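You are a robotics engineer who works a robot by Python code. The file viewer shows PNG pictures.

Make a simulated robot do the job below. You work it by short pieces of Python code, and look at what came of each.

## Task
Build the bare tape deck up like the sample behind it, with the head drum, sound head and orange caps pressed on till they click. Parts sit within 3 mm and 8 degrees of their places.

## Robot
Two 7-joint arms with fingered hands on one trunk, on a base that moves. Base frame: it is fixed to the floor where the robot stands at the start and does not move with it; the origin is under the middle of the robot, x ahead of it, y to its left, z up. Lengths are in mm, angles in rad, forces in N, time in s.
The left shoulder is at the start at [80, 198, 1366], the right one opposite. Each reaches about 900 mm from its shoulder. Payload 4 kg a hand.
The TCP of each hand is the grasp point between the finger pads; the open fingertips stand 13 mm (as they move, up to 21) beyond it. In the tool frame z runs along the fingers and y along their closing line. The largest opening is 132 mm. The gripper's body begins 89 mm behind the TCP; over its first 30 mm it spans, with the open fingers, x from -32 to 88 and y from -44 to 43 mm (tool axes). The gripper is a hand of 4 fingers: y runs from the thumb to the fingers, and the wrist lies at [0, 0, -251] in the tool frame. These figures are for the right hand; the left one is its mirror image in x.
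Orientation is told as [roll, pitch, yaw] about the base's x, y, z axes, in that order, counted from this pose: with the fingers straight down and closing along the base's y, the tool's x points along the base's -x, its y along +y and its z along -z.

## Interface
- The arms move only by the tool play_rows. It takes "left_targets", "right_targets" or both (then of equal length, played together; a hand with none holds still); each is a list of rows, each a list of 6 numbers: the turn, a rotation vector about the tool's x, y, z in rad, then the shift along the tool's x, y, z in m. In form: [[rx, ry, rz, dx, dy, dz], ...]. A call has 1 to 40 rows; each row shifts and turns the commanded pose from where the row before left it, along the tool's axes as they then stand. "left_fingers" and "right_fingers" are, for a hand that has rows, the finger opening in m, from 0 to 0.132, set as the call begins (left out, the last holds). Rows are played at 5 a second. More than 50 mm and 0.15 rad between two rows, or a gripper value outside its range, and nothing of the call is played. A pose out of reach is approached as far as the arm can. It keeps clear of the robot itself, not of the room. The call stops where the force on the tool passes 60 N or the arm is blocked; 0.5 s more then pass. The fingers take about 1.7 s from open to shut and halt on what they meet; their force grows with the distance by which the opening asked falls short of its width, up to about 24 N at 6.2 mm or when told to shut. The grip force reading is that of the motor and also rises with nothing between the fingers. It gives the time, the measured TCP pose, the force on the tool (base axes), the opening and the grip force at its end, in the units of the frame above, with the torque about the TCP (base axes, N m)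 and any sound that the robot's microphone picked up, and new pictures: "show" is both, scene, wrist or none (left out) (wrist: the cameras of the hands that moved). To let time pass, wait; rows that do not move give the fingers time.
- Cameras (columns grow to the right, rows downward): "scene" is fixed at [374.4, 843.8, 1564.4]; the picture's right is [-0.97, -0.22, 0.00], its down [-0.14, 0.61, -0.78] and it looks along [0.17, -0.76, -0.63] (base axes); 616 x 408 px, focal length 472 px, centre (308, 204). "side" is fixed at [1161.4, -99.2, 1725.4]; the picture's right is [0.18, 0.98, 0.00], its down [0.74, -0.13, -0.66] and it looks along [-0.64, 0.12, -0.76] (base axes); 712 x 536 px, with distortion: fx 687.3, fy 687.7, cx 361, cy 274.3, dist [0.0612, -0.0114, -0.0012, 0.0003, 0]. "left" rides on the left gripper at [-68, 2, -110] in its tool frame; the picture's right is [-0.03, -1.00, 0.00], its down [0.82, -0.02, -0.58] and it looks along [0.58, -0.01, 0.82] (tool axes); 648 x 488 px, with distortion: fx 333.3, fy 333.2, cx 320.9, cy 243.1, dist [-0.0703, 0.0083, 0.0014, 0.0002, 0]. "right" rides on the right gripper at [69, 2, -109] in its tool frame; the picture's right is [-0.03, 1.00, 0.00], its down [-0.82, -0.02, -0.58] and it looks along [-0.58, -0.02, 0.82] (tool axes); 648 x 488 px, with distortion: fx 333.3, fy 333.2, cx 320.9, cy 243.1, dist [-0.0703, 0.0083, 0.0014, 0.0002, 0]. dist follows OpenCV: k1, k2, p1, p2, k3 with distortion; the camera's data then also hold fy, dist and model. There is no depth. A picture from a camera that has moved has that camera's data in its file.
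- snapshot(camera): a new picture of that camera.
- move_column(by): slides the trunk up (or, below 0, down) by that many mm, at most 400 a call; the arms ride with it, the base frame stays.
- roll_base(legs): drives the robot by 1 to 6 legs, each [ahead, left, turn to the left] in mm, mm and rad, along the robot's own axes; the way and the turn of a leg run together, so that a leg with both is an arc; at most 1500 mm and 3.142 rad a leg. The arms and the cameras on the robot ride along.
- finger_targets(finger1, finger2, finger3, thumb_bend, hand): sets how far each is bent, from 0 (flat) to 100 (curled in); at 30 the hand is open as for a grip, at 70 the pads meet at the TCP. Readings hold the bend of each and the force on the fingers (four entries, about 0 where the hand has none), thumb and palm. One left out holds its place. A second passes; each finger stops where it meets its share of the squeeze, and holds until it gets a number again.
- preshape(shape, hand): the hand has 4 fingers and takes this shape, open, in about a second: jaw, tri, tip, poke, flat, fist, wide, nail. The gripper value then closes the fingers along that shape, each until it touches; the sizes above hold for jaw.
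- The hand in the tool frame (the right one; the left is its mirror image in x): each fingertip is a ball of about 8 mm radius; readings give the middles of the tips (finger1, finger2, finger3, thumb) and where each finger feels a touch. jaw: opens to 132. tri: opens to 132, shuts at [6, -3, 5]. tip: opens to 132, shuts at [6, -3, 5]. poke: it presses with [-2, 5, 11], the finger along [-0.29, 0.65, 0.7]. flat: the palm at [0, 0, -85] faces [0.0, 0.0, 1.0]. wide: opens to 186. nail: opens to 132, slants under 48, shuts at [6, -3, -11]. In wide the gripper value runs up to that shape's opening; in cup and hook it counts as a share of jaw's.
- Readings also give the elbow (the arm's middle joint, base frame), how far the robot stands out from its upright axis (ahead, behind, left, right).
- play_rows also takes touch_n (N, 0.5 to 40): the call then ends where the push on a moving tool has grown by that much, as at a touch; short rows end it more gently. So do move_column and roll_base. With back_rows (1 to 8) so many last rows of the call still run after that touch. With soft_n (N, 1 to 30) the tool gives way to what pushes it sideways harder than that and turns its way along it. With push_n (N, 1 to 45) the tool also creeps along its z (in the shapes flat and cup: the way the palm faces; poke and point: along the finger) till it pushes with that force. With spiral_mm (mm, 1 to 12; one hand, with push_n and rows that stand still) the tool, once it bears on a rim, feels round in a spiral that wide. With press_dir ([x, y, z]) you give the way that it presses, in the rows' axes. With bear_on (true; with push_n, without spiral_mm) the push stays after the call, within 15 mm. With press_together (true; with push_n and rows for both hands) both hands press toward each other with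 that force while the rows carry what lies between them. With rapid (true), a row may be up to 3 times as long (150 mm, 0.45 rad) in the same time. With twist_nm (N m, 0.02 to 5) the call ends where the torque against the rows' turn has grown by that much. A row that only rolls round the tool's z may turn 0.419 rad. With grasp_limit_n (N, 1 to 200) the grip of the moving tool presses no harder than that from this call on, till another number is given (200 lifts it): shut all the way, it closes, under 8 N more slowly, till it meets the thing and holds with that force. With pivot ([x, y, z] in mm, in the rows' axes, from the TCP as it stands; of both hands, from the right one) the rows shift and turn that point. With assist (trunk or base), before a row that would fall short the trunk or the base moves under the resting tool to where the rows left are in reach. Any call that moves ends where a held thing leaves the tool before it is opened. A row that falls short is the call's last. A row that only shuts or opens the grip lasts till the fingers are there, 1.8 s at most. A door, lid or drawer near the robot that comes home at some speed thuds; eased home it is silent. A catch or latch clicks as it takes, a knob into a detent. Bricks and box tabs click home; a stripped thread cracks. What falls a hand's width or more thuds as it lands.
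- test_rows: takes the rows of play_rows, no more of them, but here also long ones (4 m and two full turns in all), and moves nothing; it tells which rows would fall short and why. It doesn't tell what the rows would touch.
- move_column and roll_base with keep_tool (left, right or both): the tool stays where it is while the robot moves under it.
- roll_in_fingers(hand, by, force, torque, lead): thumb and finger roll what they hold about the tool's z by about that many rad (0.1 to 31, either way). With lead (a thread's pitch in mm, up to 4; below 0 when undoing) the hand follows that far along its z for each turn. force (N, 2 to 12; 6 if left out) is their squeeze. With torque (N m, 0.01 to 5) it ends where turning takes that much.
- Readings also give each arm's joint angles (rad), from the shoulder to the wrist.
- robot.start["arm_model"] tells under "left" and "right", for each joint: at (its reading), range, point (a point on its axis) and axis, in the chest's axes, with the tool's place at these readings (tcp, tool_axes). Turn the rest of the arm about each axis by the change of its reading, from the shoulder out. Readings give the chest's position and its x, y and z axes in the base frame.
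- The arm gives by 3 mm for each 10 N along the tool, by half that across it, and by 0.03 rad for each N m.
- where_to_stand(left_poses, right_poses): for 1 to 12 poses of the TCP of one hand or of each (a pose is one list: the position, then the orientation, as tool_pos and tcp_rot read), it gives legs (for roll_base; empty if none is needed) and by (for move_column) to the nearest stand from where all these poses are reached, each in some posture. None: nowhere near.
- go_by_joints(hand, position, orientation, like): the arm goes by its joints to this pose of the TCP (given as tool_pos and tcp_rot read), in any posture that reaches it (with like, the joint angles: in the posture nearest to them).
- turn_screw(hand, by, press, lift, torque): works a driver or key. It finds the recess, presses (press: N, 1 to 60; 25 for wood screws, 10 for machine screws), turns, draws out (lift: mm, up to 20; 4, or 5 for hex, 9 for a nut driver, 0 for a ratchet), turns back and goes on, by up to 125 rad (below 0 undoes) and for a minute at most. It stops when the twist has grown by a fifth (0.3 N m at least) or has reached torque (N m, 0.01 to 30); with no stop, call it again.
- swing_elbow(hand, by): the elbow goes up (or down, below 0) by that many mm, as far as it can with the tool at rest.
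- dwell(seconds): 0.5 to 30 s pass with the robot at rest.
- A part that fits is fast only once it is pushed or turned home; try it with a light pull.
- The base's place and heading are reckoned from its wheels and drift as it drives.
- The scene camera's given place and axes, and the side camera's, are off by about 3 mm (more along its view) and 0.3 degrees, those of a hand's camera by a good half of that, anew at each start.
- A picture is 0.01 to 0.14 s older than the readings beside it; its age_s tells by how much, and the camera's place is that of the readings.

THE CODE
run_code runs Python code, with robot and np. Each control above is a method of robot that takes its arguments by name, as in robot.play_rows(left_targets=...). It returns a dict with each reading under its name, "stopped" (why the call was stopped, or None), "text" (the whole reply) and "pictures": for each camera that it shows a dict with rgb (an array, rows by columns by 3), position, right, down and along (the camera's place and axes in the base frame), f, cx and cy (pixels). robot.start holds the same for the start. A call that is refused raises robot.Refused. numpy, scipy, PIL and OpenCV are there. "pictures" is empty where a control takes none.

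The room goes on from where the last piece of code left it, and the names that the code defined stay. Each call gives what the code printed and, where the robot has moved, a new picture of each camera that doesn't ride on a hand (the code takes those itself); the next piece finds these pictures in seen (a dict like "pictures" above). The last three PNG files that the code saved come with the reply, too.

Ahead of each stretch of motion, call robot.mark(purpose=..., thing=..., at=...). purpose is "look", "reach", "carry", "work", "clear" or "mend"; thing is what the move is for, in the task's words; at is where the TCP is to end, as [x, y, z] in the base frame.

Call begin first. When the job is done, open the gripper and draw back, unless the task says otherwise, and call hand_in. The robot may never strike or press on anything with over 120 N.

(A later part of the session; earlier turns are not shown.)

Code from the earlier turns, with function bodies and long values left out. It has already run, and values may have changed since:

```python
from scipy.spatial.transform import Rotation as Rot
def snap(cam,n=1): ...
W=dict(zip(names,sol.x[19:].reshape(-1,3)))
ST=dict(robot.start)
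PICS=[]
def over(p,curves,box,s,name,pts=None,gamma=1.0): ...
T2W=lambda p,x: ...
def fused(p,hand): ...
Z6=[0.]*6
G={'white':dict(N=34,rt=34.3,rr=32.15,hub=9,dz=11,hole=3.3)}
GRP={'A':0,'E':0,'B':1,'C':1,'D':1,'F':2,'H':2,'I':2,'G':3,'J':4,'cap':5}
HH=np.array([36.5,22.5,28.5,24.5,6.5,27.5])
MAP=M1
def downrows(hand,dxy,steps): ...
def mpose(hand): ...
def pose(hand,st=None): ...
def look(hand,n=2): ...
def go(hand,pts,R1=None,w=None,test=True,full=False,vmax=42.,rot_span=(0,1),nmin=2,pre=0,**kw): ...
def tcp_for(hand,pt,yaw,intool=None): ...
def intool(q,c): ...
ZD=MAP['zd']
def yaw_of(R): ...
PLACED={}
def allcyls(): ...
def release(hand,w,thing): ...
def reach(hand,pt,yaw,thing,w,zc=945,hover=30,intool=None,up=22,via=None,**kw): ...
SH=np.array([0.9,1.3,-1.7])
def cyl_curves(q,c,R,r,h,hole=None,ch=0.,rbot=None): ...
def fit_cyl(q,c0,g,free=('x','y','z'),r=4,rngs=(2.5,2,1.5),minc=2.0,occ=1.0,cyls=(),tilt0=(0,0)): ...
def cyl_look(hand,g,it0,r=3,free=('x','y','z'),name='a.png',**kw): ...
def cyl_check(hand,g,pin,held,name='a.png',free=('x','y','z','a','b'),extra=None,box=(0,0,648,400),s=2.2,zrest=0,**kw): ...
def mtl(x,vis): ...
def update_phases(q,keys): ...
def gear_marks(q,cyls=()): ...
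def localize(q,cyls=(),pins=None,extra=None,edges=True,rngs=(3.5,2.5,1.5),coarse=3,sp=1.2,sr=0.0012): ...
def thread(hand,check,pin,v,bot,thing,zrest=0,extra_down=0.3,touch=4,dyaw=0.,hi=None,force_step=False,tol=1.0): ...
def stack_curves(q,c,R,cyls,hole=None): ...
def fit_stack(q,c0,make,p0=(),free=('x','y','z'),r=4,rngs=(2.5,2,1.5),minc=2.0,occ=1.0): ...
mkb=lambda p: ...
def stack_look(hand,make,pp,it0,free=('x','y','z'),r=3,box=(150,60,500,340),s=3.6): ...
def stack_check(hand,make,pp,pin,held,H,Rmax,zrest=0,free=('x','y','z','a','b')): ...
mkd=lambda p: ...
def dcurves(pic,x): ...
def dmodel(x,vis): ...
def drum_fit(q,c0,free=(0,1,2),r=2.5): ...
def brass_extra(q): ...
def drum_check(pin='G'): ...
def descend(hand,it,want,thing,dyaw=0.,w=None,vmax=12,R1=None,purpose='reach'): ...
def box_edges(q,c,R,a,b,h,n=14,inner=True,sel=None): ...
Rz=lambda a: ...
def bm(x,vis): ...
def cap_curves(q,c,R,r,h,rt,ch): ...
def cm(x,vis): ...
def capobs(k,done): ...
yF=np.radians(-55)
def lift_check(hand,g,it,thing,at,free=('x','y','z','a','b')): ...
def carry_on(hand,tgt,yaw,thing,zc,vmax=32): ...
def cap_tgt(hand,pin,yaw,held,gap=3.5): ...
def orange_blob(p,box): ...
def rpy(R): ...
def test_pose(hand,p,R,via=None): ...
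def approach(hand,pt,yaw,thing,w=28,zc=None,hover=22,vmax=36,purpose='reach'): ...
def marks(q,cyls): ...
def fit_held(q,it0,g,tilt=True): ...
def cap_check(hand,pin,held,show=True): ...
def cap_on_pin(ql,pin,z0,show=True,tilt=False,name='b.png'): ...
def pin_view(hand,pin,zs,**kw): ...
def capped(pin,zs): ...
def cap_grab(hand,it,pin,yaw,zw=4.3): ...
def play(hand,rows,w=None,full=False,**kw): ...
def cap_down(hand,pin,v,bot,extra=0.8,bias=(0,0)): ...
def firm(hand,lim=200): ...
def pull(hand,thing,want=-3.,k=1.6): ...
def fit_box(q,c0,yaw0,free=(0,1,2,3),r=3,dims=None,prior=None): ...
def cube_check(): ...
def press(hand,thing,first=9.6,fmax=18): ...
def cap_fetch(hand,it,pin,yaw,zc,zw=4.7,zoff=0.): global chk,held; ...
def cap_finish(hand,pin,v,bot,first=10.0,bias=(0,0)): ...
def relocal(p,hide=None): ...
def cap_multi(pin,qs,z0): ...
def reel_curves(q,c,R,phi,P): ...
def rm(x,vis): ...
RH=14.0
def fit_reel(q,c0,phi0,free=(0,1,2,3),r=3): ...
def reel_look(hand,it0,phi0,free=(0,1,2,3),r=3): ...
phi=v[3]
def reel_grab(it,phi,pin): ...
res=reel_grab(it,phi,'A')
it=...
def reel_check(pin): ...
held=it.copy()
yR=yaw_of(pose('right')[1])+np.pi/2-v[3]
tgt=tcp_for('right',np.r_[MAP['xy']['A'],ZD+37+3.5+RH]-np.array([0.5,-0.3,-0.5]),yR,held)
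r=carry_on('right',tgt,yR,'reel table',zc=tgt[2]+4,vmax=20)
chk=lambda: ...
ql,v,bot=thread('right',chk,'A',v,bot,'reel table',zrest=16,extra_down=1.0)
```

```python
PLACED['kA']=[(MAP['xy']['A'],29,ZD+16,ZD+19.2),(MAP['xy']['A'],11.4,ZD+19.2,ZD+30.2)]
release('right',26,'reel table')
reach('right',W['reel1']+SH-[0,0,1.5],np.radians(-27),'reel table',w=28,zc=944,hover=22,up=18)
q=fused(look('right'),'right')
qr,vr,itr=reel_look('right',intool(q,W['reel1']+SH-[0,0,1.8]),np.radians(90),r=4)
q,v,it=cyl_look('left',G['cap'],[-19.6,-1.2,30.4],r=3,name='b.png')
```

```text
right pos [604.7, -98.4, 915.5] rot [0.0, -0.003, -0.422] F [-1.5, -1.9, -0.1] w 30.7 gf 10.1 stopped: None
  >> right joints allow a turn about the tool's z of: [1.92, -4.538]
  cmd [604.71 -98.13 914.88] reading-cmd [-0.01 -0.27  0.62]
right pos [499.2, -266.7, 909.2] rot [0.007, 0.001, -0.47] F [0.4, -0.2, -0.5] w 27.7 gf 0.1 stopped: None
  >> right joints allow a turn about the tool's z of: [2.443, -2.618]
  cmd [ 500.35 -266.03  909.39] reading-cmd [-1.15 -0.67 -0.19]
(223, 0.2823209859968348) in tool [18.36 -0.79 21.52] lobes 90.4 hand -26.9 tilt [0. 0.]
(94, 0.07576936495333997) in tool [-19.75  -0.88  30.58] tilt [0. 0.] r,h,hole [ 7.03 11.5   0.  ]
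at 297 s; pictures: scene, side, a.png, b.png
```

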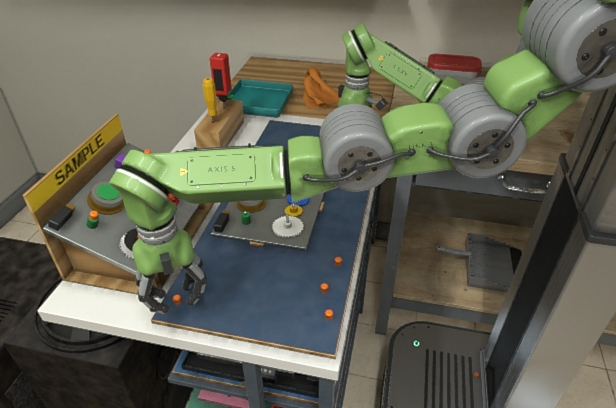

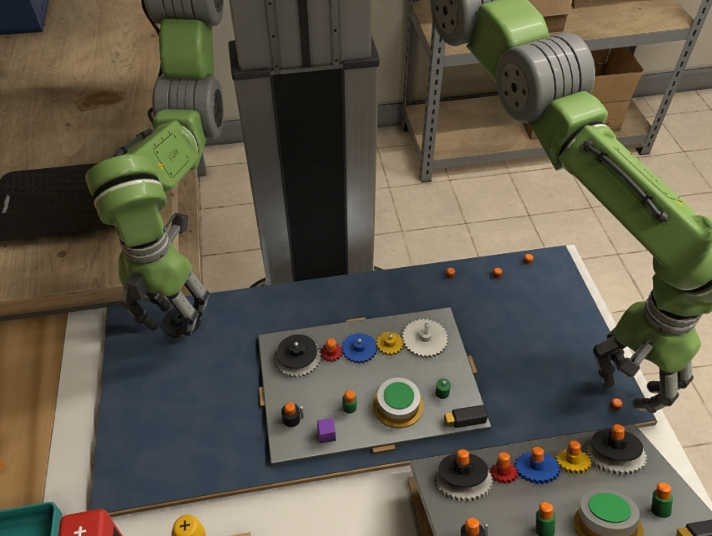

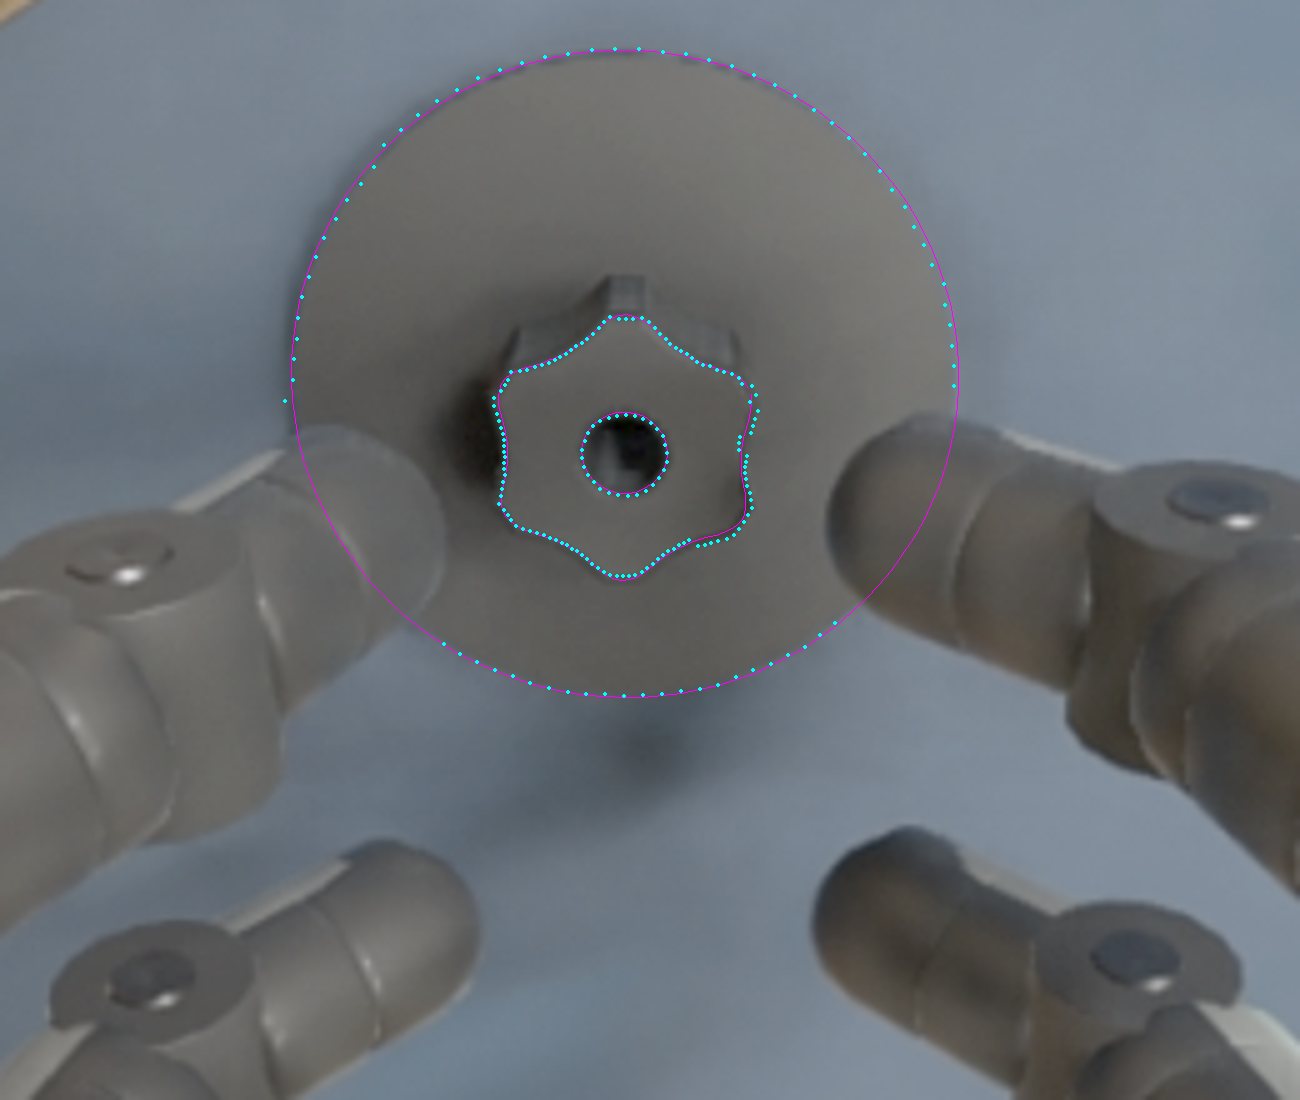

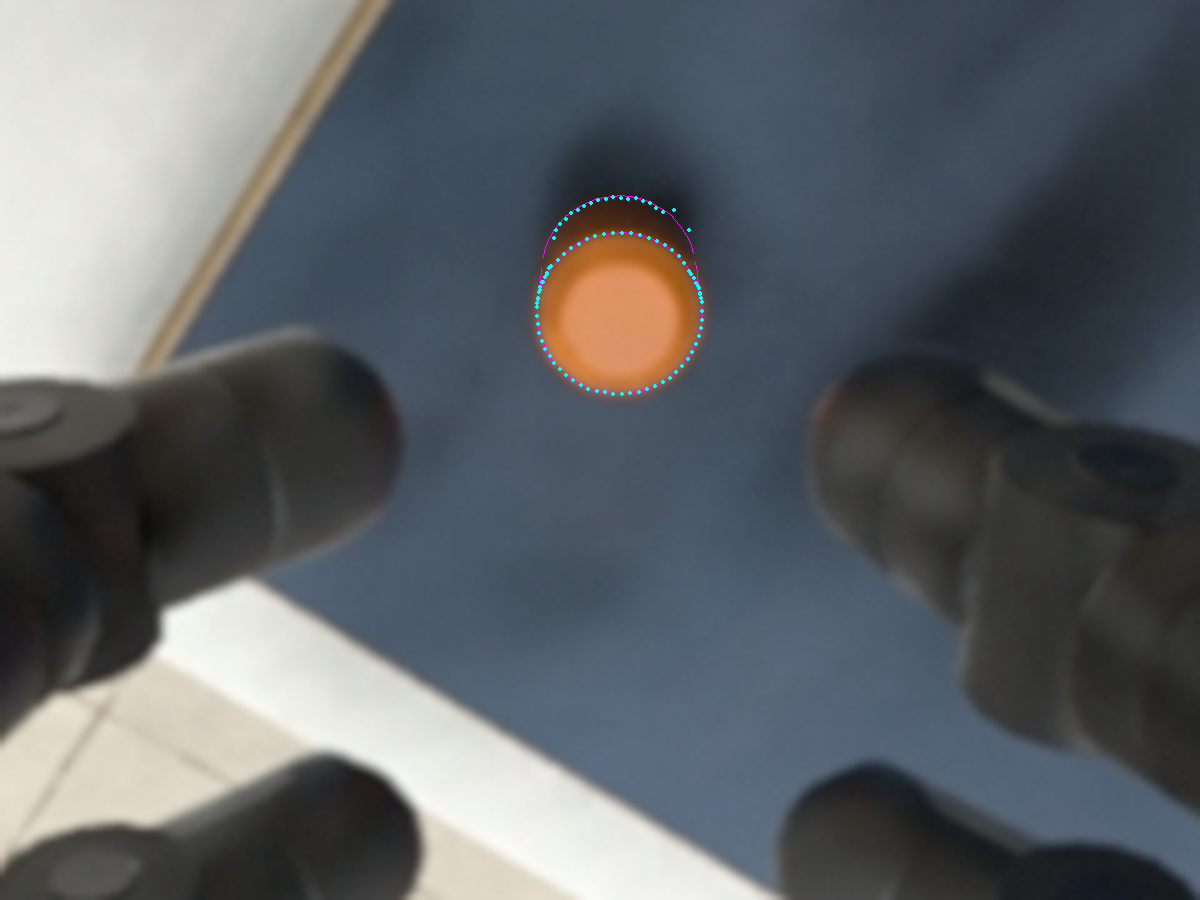

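```python
print('fallen cap',orange_blob(snap('scene',2),(440,345,495,405)))
res=cap_fetch('left',it,'F',yF,zc=936,zw=4.4,zoff=1.0)
if res: ql,v,bot=res
```

```text
fallen cap (array([475.63, 374.3 ]), np.float64(1035.0))
left pos [729.2, 351.7, 887.9] rot [0.0, 0.004, -0.96] F [0.7, 0.3, -0.3] w 22.8 gf 0.0 stopped: None
  >> left joints allow a turn about the tool's z of: [3.84, -2.094]
  cmd [728.88 348.83 884.56] reading-cmd [0.32 2.87 3.34]
(100, 0.09091506144902989) in tool [-17.68  -0.92   6.38] tilt [0. 0.] r,h,hole [ 7.03 11.5   0.  ]
left pos [727.8, 350.6, 886.0] rot [0.002, 0.004, -0.96] F [0.0, 1.2, 2.4] w 23.1 gf 0.0 stopped: None
  >> left joints allow a turn about the tool's z of: [3.84, -2.094]
  cmd [728.54 348.42 882.78] reading-cmd [-0.74  2.18  3.22]
(103, 0.10113895924652921) in tool [-17.87  -0.26   5.61] tilt [0. 0.] r,h,hole [ 7.03 11.5   0.  ]
not centred
at 299 s; pictures: scene, side, a.png
```

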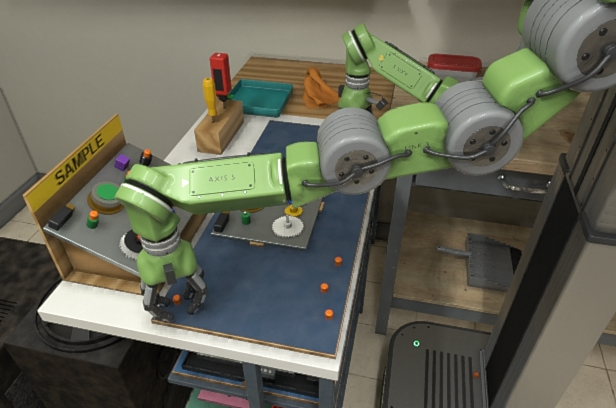

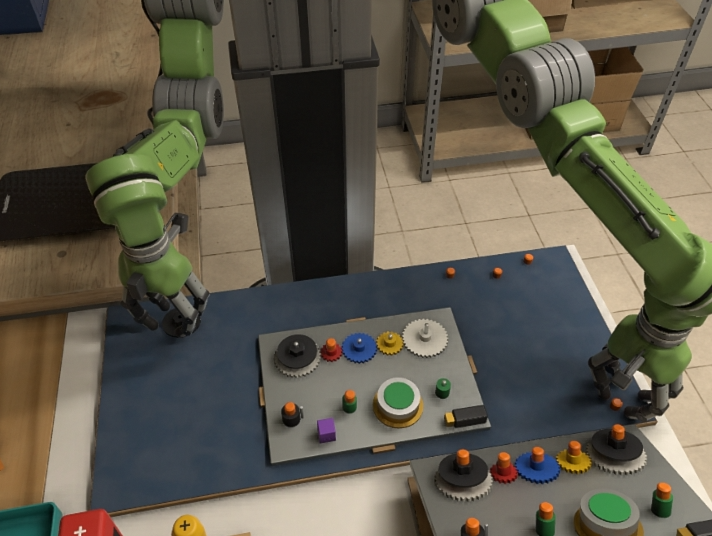

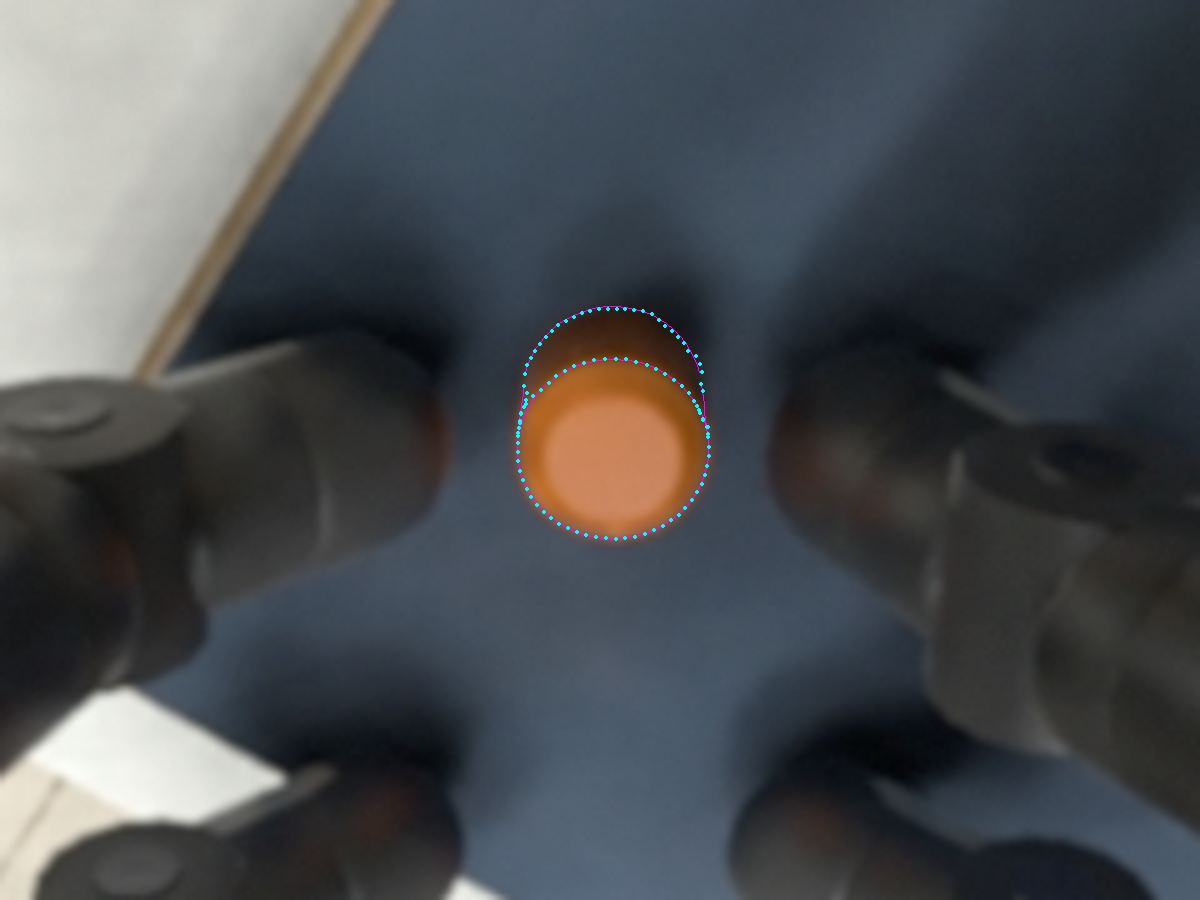

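```python
ZREF={'right':4.7,'left':5.5}; ZH={'right':4.0,'left':4.6}
def cap_place_fingers(hand,it,zw=None):
    sx=1 if hand=='right' else -1; zr=ZREF[hand]
    descend(hand,it,[17.5*sx,-0.2,zr-0.7 if zw is None else zw],'orange cap',w=23)
    q,v,it=cyl_look(hand,G['cap'],[17.5*sx,-0.2,zr],r=3)
    fz=ST[hand+'_contact_force'][2]
    ex=it[0]-17.5*sx; ez=max(it[2]-zr,0) if fz<1.2 else (-(fz-2)*0.5 if fz>3.5 else 0)
    if abs(ex)>0.75 or abs(ez)>0.6 or abs(it[1])>1.6:
        play(hand,[[0,0,0,ex*0.8/1000,(it[1]+0.2)*0.7/1000,ez/1000]])
        q,v,it=cyl_look(hand,G['cap'],[17.5*sx,-0.2,zr],r=2)
    if abs(it[0]-17.5*sx)>1.0 or it[2]>zr+0.9 or abs(it[1])>2: print('not centred'); return None
    return it
def cap_take(hand,it,pin,yaw,zc,zoff=0.,path=None):
    global held,chk
    r=play(hand,[Z6]*5,w=0,grasp_limit_n=5); ff=ST[hand+'_finger forces']
    print(ST[hand+'_fingertips'],ff,r.get(hand+'_touch'))
    if min(ff[0],ff[4])<2.5: print('weak'); return None
    q,v,it2=lift_check(hand,G['cap'],it,'orange cap',cap_tgt(hand,pin,yaw,it)); ff=ST[hand+'_finger forces']
    qq=fused(PICS[-1],hand); v,cs,pts,st=fit_held(qq,[it2[0],it2[1],ZH[hand]],G['cap']); held=intool(qq,v); print('held',held,v[3:5]*57.3,st)
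    if abs(abs(held[0])-17.7)>1.4 or np.abs(v[3:5]).max()>0.09 or min(ff[0],ff[4])<2.5: print('poor grip'); return None
    r=carry_on(hand,cap_tgt(hand,pin,yaw,held,gap=3.5)+[0,0,zoff],yaw,'orange cap',zc=zc,vmax=20)
    chk=lambda:cap_check(hand,pin,held)
    print(ST[hand+'_finger forces'],r.get(hand+'_touch'))
    if r['stopped']: return None
    return chk()
res=cap_take('left',np.array([-17.87,-0.26,5.6]),'F',yF,zc=936,zoff=0.5)
if res: ql,v,bot=res
```

```text
left pos [727.4, 350.1, 885.8] rot [0.0, 0.002, -0.96] F [-1.6, -1.0, 2.5] w 7.0 gf 5.5 stopped: None
  >> left joints allow a turn about the tool's z of: [3.84, -2.094]
  cmd [728.54 348.42 882.78] reading-cmd [-1.14  1.68  3.02]
[[-18.1, 12.8, 5.3], [16.9, 6.2, 4.0], [19.0, -7.4, 4.3], [-17.6, -12.3, 4.7]] [5.5, 0.0, 0.0, 0.0, 6.2, 0.1] [[-19.2, 7.6, 6.3], None, None, [-18.3, -9.1, 7.1]]
left pos [728.0, 351.3, 896.5] rot [0.002, 0.002, -0.96] F [0.0, 0.1, 0.9] w 6.8 gf 5.3 stopped: None
  >> left joints allow a turn about the tool's z of: [4.014, -2.094]
  cmd [728.54 348.42 894.78] reading-cmd [-0.54  2.88  1.72]
[4.8, 0.0, 0.1, 0.0, 4.9, 0.0] [[-18.3, 6.5, 4.7], None, None, [-18.0, -7.0, 4.8]]
(55, 0.07563173665705811) in tool [-18.01   0.31   4.83] tilt [-0.51 -0.22] r,h,hole [ 7.03 11.5   0.  ]
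held [-18.1    0.32   4.6 ] [-0.52 -0.15] (58, 0.07477166044730676)
left pos [671.9, 119.4, 929.2] rot [0.002, 0.004, -0.96] F [0.3, 1.1, -0.3] w 6.8 gf 5.3 stopped: None
  >> left joints allow a turn about the tool's z of: [4.712, -1.571]
  cmd [671.31 118.79 927.83] reading-cmd [0.59 0.61 1.37]
[5.0, 0.0, 0.1, 0.0, 4.9, 0.0] [[-18.8, 5.3, 4.4], None, None, [-17.7, -6.3, 5.2]]
loc [ 1.96  2.21 -0.75] [ 0.4  -1.22 -1.55] (332, 0.19960462432646542) {'C': [0.04, 0.18, 0.01], 'D': [0.11, -0.09, -0.15], 'E': [-0.14, -0.12, -0.18], 'Fr': [-0.26, -0.13, 0.18], 'Gd': [0.13, 0.16, -0.01]}
cap [682.86 106.56 923.65] tilt deg [ 0.41 -0.63] dr -0.19 (51, 0.06632667162219454) in tool [-18.2   -0.15   4.6 ] tool-cmd [1.26 2.76 0.46]
pin - bore(bottom) [-0.04 -2.79] (top) [ 0.09 -2.71] gap to pin top 2.42 to seat 8.62
at 307 s; pictures: scene, side, a.png
```

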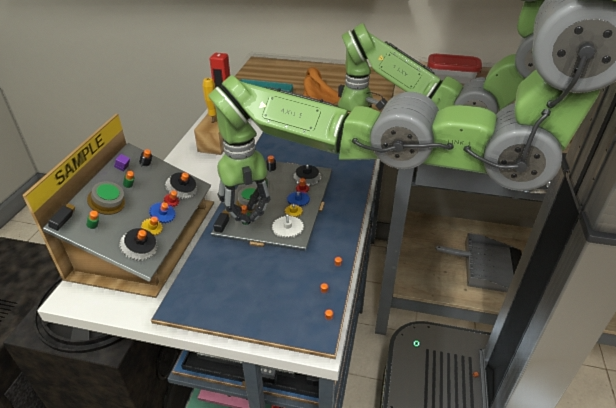

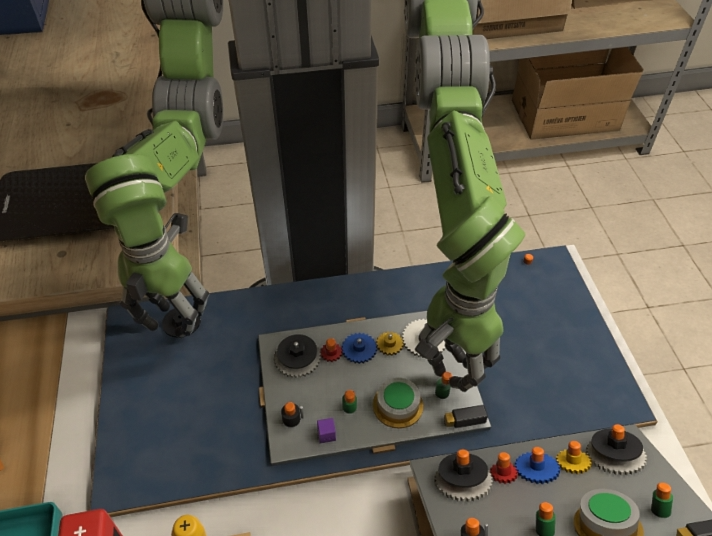

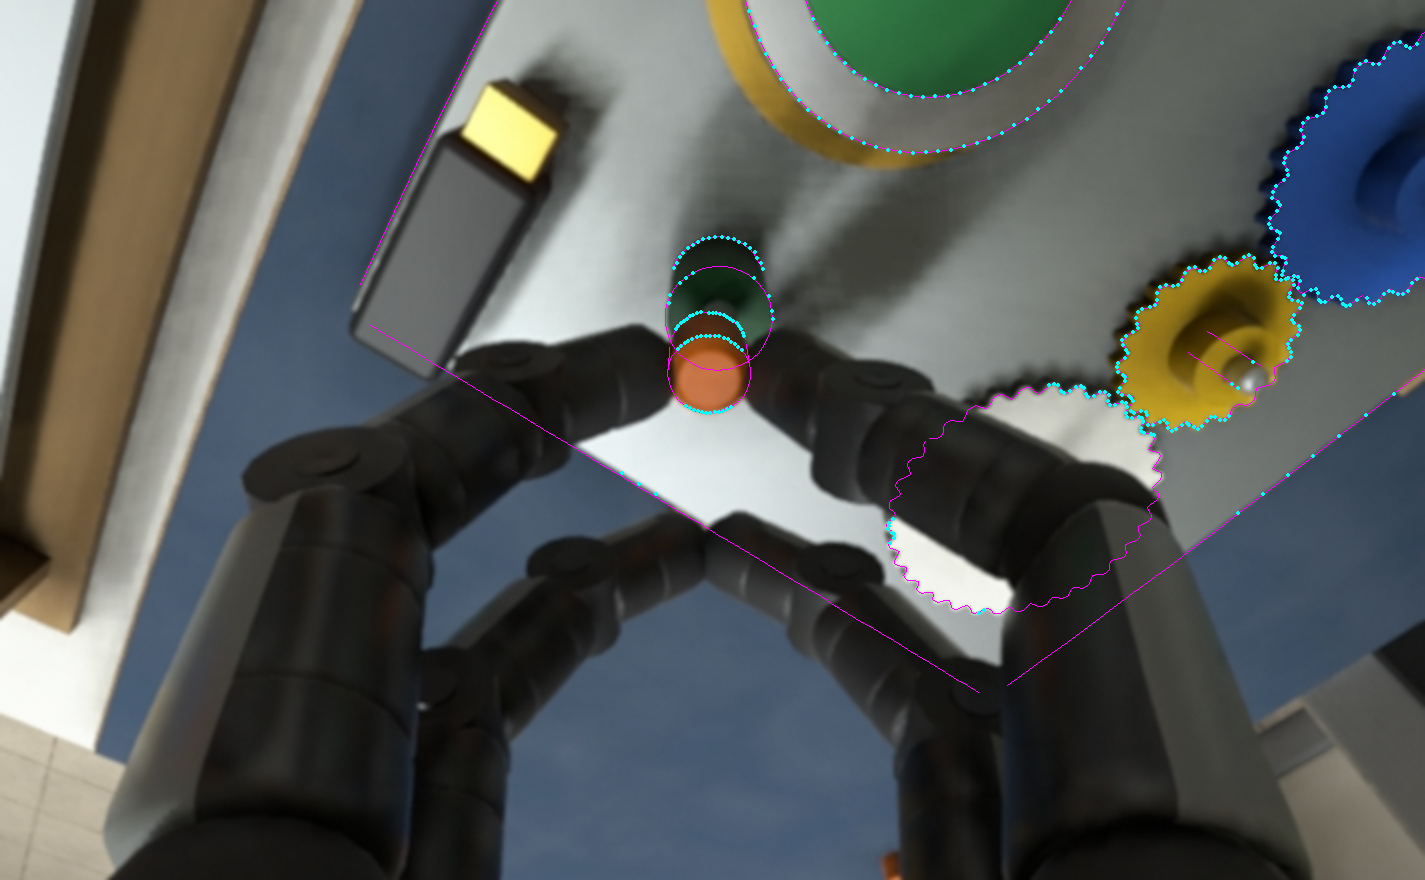

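```python
def cap_align(hand,pin,v,bot,tol=0.95):
    for i in range(3):
        e=MAP['xy'][pin]-(0.7*bot[:2]+0.3*v[:2]); gap=bot[2]-ZD-HH[GRP[pin]]
        if np.linalg.norm(e)<tol: return v,bot,True
        go(hand,[pose(hand)[0]+[e[0]*0.75,e[1]*0.75,-max(gap-2.0,0)*0.7]],nmin=2,test=False)
        ql,v,bot=chk()
    return v,bot,False
v,bot,ok=cap_align('left','F',v,bot)
if ok: zs=cap_finish('left','F',v,bot); print(zs)
```

```text
left pos [672.3, 118.5, 929.2] rot [0.002, 0.004, -0.96] F [0.6, -0.7, -0.3] w 6.8 gf 4.8 stopped: None
  >> left joints allow a turn about the tool's z of: [4.712, -1.571]
  cmd [671.31 116.72 927.54] reading-cmd [0.99 1.78 1.66]
loc [1.68 1.32 0.24] [ 0.23 -1.25 -0.94] (338, 0.1997939689129727) {'C': [0.03, 0.2, -0.11], 'D': [0.11, -0.08, -0.06], 'E': [-0.09, -0.08, -0.01], 'Fr': [-0.25, -0.13, 0.18], 'Gd': [0.12, 0.12, 0.04]}
cap [683.25 104.63 923.67] tilt deg [-0.1  -0.92] dr -0.17 (52, 0.09081567925648612) in tool [-18.21  -0.16   4.6 ] tool-cmd [1.65 2.91 0.77]
pin - bore(bottom) [-0.48 -0.76] (top) [-0.3  -0.78] gap to pin top 2.43 to seat 8.63
left pos [669.9, 118.2, 920.4] rot [0.002, 0.004, -0.96] F [1.1, 0.9, 0.8] w 6.8 gf 5.2 stopped: None
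  >> left joints allow a turn about the tool's z of: [4.712, -1.571]
  cmd [671.01 116.18 918.11] reading-cmd [-1.11  2.02  2.29]
[5.0, 0.0, 0.0, 0.1, 4.9, 0.1] [[-19.0, 6.7, 4.9], None, None, [-17.7, -5.7, 4.7]] None
loc [2.35 1.19 0.91] [ 0.29 -0.96 -1.2 ] (301, 0.21001895901016143) {'C': [0.03, 0.17, 0.04], 'D': [0.08, -0.11, 0.03], 'E': [-0.09, -0.08, -0.03], 'Fr': [-0.27, -0.09, 0.17], 'Gd': [0.13, 0.13, 0.05]}
cap [682.28 103.67 916.17] tilt deg [-0.43 -1.22] dr -0.13 (53, 0.10356423369478376) in tool [-18.19  -0.17   4.6 ] tool-cmd [0.98 2.48 2.71]
pin - bore(bottom) [0.43 0.26] (top) [0.68 0.18] gap to pin top -5.07 to seat 1.13
left pos [671.7, 119.1, 920.3] rot [0.002, 0.004, -0.96] F [-0.2, -0.4, 0.3] w 6.7 gf 23.7 stopped: None
  >> left joints allow a turn about the tool's z of: [4.712, -1.571]
  cmd [671.01 116.18 918.11] reading-cmd [0.69 2.92 2.19]
[22.9, 0.0, 0.0, 0.1, 23.3, 0.0] [[-17.5, 7.2, 4.6], None, None, [-17.9, -6.3, 3.9]] None
left pos [672.4, 117.2, 915.2] rot [0.003, -0.009, -0.962] F [-3.2, -1.1, 11.0] w 6.7 gf 24.1 stopped: None
  >> left joints allow a turn about the tool's z of: [4.538, -1.571]
  cmd [671.01 116.18 906.97] reading-cmd [1.39 1.02 8.23]
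[22.2, 0.1, 0.1, 0.1, 36.8, 0.0] [[-20.3, 6.6, 7.6], None, None, [-18.2, -8.0, 6.0]]
left pos [672.2, 116.9, 914.9] rot [0.01, -0.013, -0.961] F [-3.7, 1.5, 15.2] w 6.9 gf 24.0 stopped: None
  >> left joints allow a turn about the tool's z of: [4.538, -1.571]
  cmd [671.01 116.18 904.3 ] reading-cmd [ 1.19  0.72 10.6 ]
[24.5, 0.1, 0.0, 0.0, 38.5, 0.1] [[-19.7, 7.3, 7.9], None, None, [-17.7, -7.3, 5.4]]
left pos [672.3, 117.0, 914.8] rot [0.01, -0.017, -0.963] F [-4.4, 0.2, 18.1] w 7.1 gf 24.2 stopped: None
  >> left joints allow a turn about the tool's z of: [4.538, -1.571]
  cmd [671.01 116.18 902.3 ] reading-cmd [ 1.29  0.82 12.5 ]
[24.9, 0.1, 0.1, 0.1, 40.8, 0.0] [[-19.7, 6.9, 8.4], None, None, [-18.4, -8.0, 5.9]]
snap False
loc [1.63 1.05 0.74] [ 0.42 -1.68 -1.28] (267, 0.23613877752595794) {'C': [-0.0, 0.1, -0.07], 'D': [0.1, -0.09, -0.13], 'Fr': [-0.47, -0.13, 0.26], 'Gd': [0.31, 0.07, 0.08]}
tool [673.34 118.23 914.39] tool-cmd [ 2.33  2.05 12.09]
cap shoulder over deck 35.05 bottom 23.55 dxy [0.07 0.16] tilt [0.2  0.13] (37, 0.3786046462876773) in tool [-17.22  -0.15  -0.9 ]
False
at 313 s; pictures: scene, side, a.png, b.png
```

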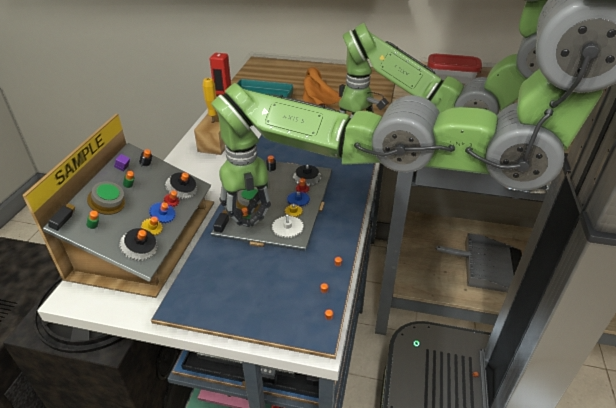

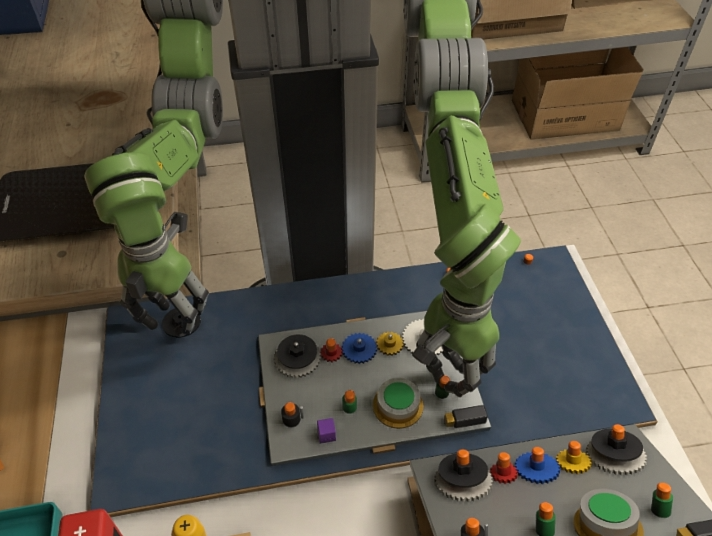

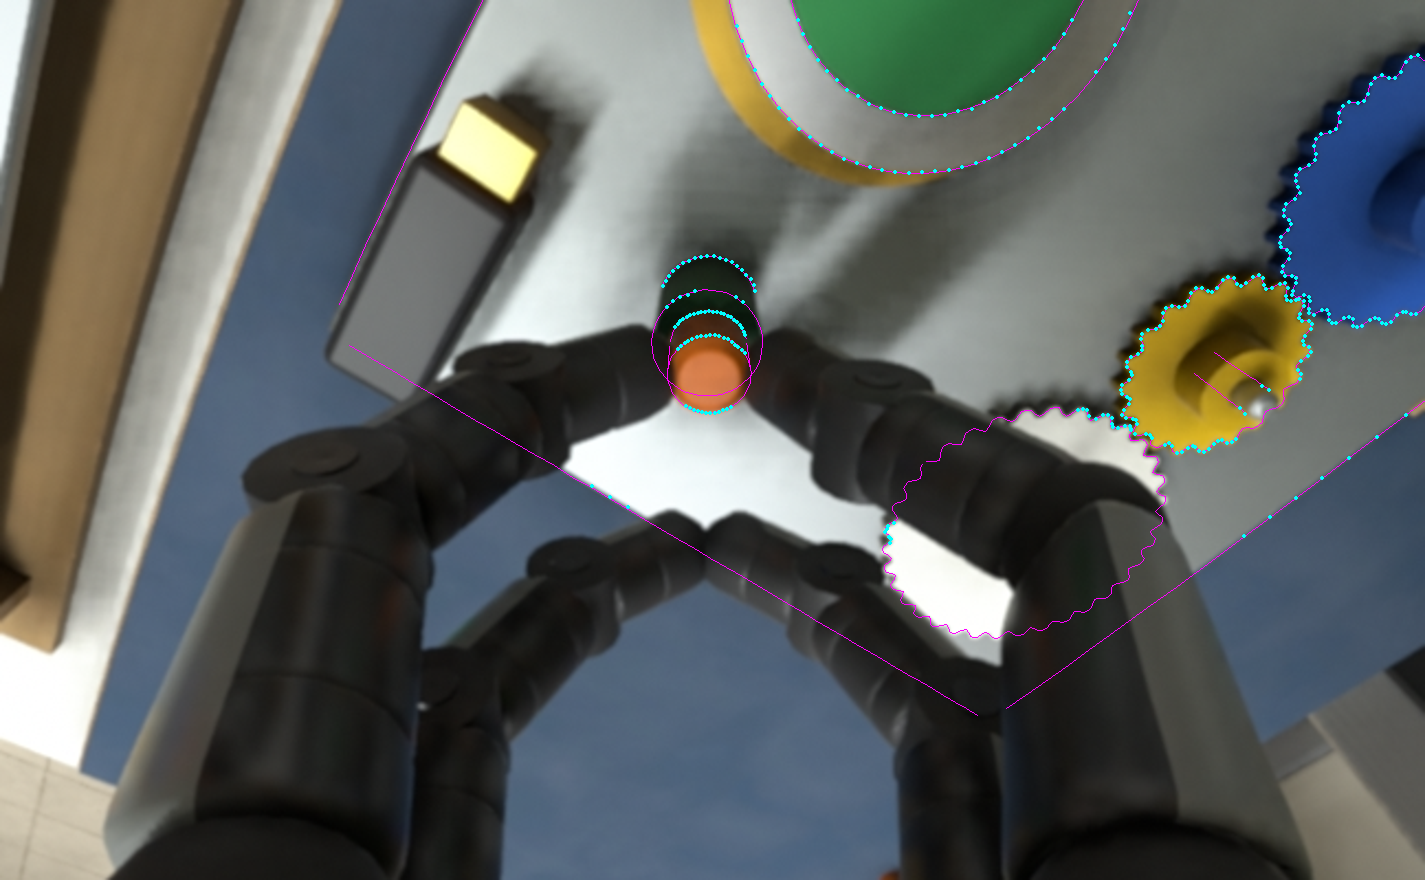

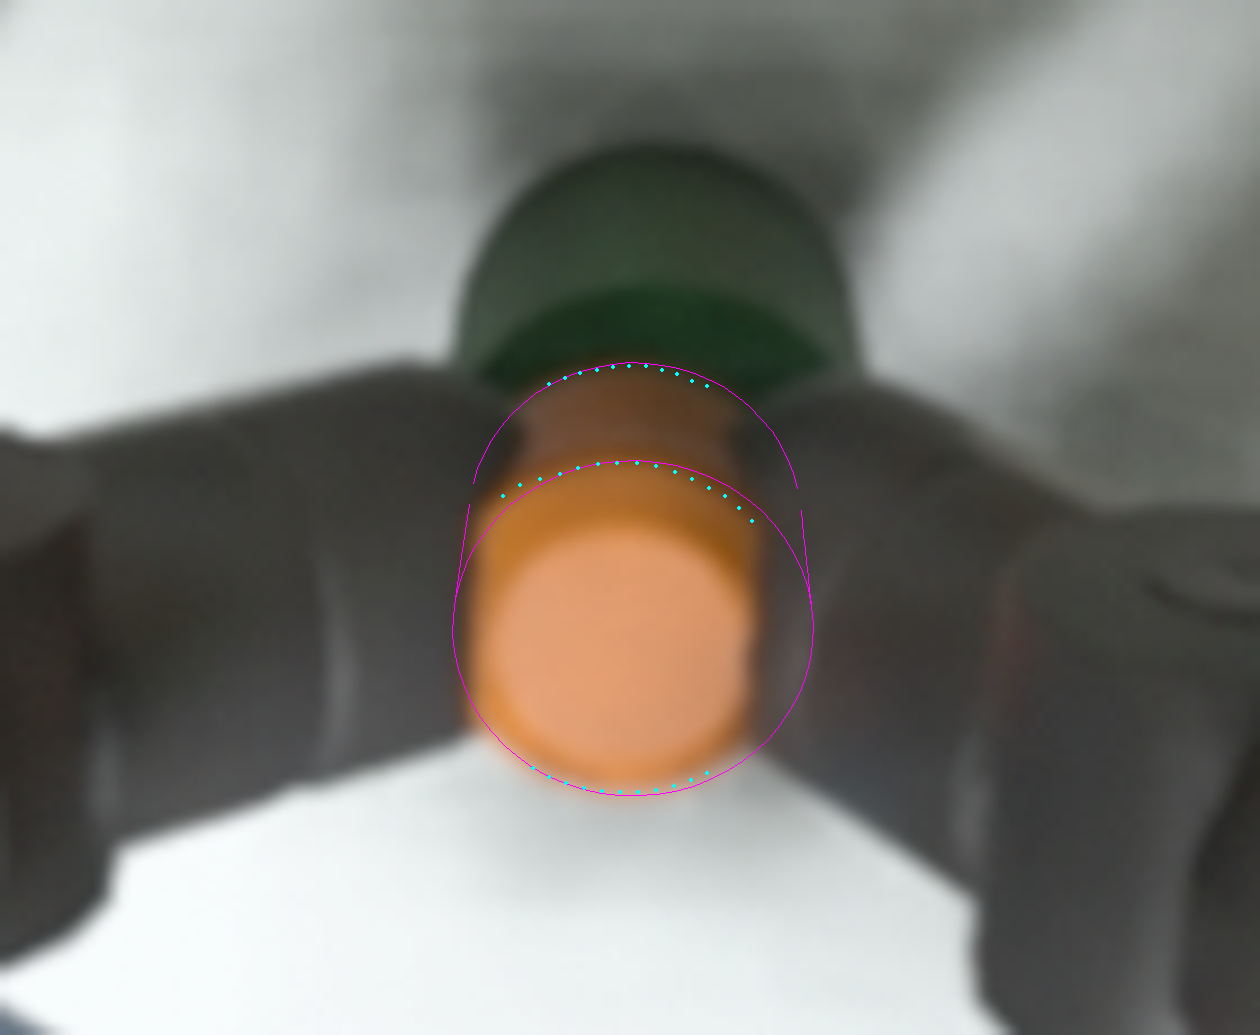

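```python
robot.mark(purpose='mend',thing='orange cap',at=list(pose('left')[0]+[0,0,14]))
r=play('left',downrows('left',[0,0],[-3,-3,-2.5])); print(ST['left_finger forces'],r.get('left_touch'))
r=play('left',[Z6],w=21); print(r.get('heard'))
ql,x=pin_view('left','F',34.5,tilt=True)
```

```text
left pos [672.3, 117.1, 915.2] rot [0.003, -0.006, -0.959] F [-2.8, -1.6, 4.6] w 6.7 gf 24.2 stopped: None
  >> left joints allow a turn about the tool's z of: [4.538, -1.571]
  cmd [671.01 116.18 910.8 ] reading-cmd [1.29 0.92 4.4 ]
[22.1, 0.0, 0.0, 0.0, 29.8, 0.0] [[-19.4, 6.9, 8.4], None, None, [-17.5, -6.8, 5.6]]
left pos [672.0, 117.6, 915.7] rot [0.004, -0.005, -0.959] F [0.4, 0.3, -0.3] w 21.6 gf 0.1 stopped: None
  >> left joints allow a turn about the tool's z of: [4.712, -1.571]
  cmd [671.01 116.18 910.8 ] reading-cmd [0.99 1.42 4.9 ]
None
loc [2.39 1.07 0.07] [ 1.59 -2.21 -1.75] (283, 0.24045219946248508) {'C': [-0.01, 0.11, 0.06], 'D': [0.07, -0.07, 0.07], 'Fr': [-0.49, -0.03, 0.17], 'Gd': [0.34, 0.19, -0.02]}
tool [673.18 118.82 915.44] tool-cmd [2.17 2.64 4.64]
cap shoulder over deck 33.04 bottom 21.54 dxy [-0.5   1.15] tilt [-1.04  0.03] (102, 0.10323651072369064) in tool [-16.63  -0.3    1.95]
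at 317 s; pictures: scene, side, b.png
```

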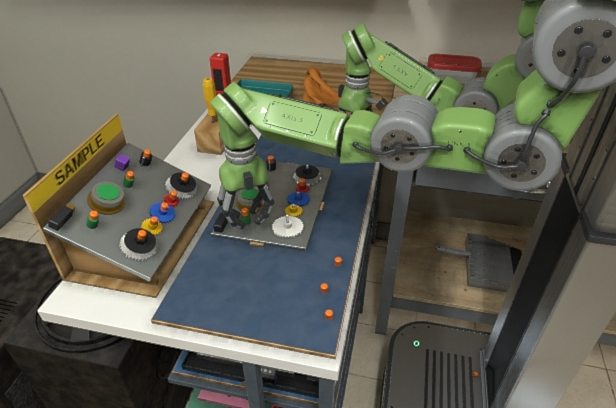

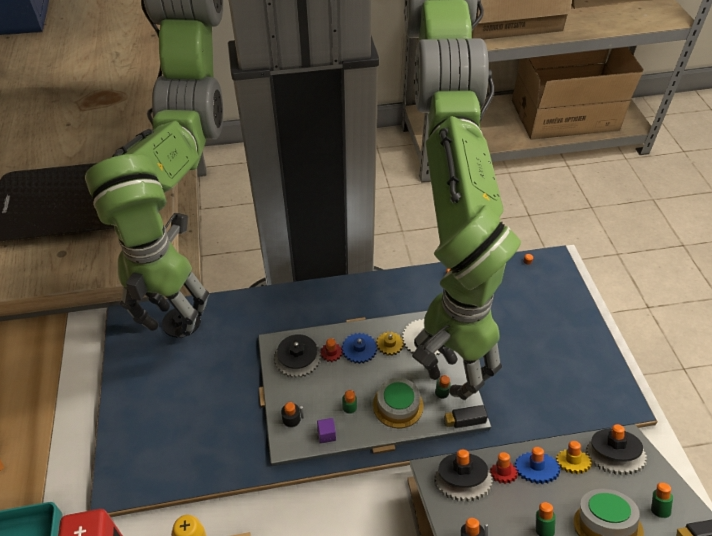

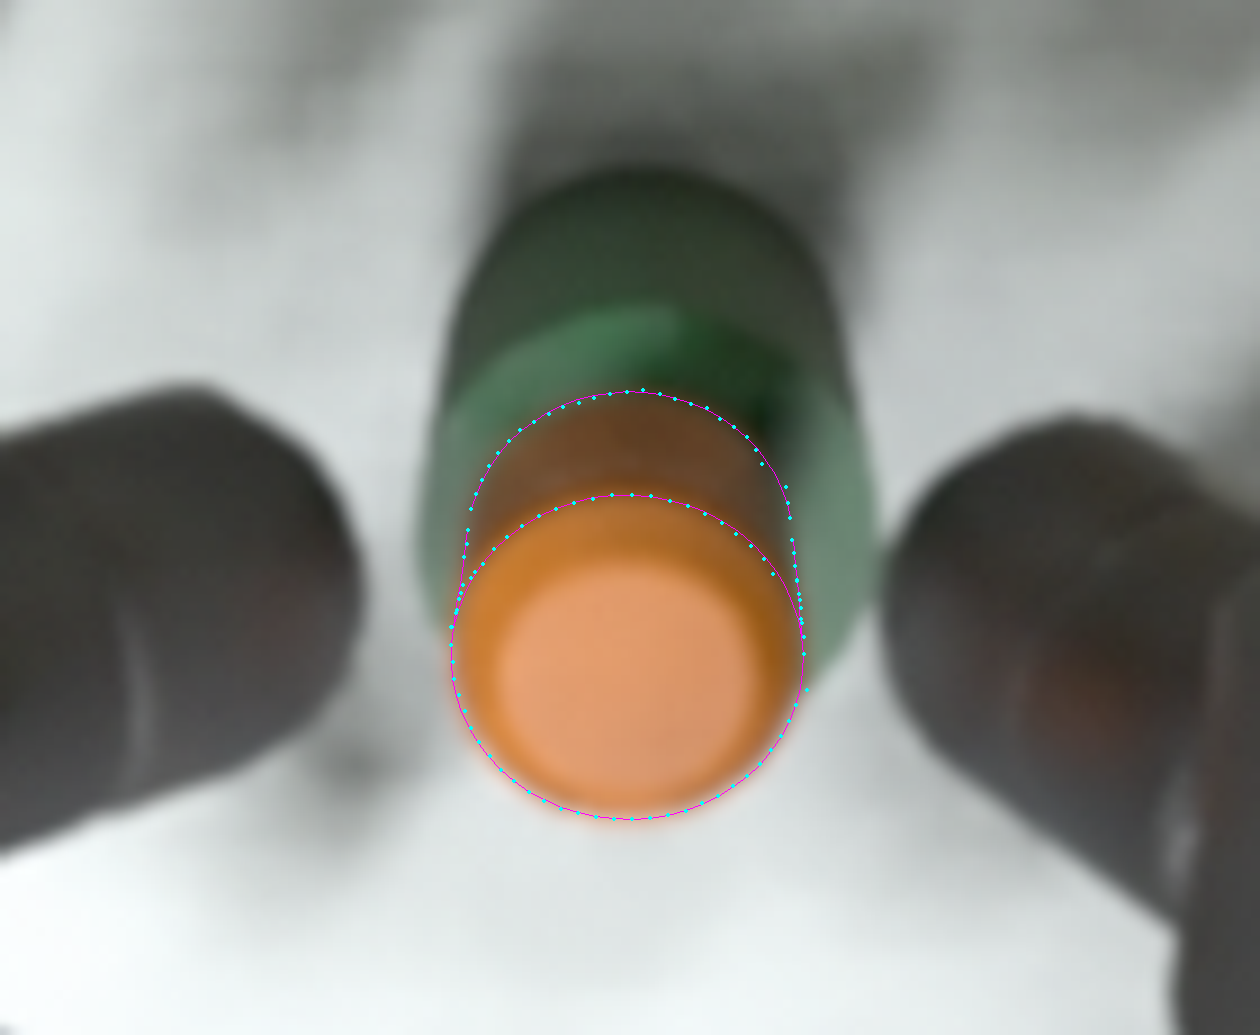

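```python
ql,x=pin_view('left','F',34.2)
print(x)
q,v,it=cyl_look('left',G['cap'],[-16.6,-0.3,2.0],r=3,name='b.png')
print(ST['left_contact_force'],ST['left_finger forces'],ST['left_fingertips'])
```

```text
loc [2.38 1.07 0.06] [ 1.6  -2.17 -1.72] (283, 0.2511470309026561) {'C': [-0.01, 0.12, -0.02], 'D': [0.06, -0.08, -0.0], 'Fr': [-0.47, -0.04, 0.19], 'Gd': [0.35, 0.19, -0.02]}
tool [673.18 118.82 915.44] tool-cmd [2.16 2.64 4.63]
cap shoulder over deck 34.44 bottom 22.94 dxy [-0.15  0.59] tilt [-0.14  0.1 ] (103, 0.27059431835803777) in tool [-17.3   -0.34   0.55]
[914.97  -0.15   0.59  -0.     0.  ]
(103, 0.12425897170385267) in tool [-16.7   -0.36   1.9 ] tilt [0. 0.] r,h,hole [ 7.03 11.5   0.  ]
[0.4, 0.3, -0.3] [0.0, 0.1, 0.1, 0.0, 0.1, 0.1] [[-18.3, 18.0, 5.3], [18.4, 19.1, 5.0], [17.9, -17.9, 5.4], [-18.4, -18.0, 5.5]]
at 317 s; pictures: b.png
```

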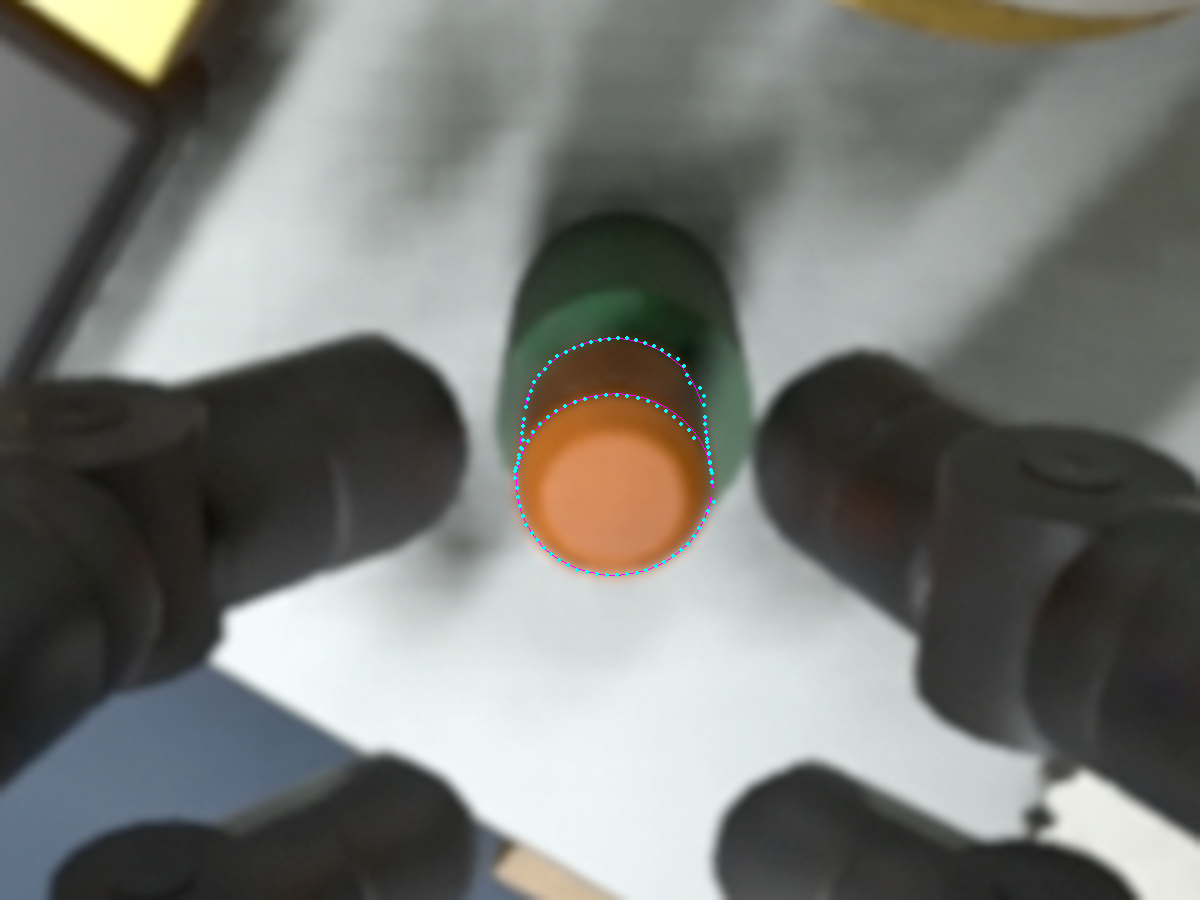

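```python
robot.mark(purpose='mend',thing='orange cap',at=list(mpose('left')[0]+[0,0,3.5]))
play('left',[[0,0,0,0.8/1000,0,-0.0022],[0,0,0,0,0,-0.0012]])
q,v,it=cyl_look('left',G['cap'],[-17.6,-0.3,5.2],r=3,name='b.png')
print(ST['left_contact_force'],ST['left_finger forces'])
```

```text
left pos [670.3, 121.2, 915.8] rot [0.004, -0.005, -0.959] F [-0.1, 0.4, -0.4] w 21.7 gf 0.0 stopped: None
  >> left joints allow a turn about the tool's z of: [4.712, -1.571]
  cmd [670.55 116.84 914.2 ] reading-cmd [-0.25  4.36  1.6 ]
(101, 0.12384256205537458) in tool [-18.43   0.05   2.59] tilt [0. 0.] r,h,hole [ 7.03 11.5   0.  ]
[-0.1, 0.4, -0.4] [0.0, 0.0, 0.1, 0.1, 0.0, 0.0]
at 317 s; pictures: scene, side, b.png
```

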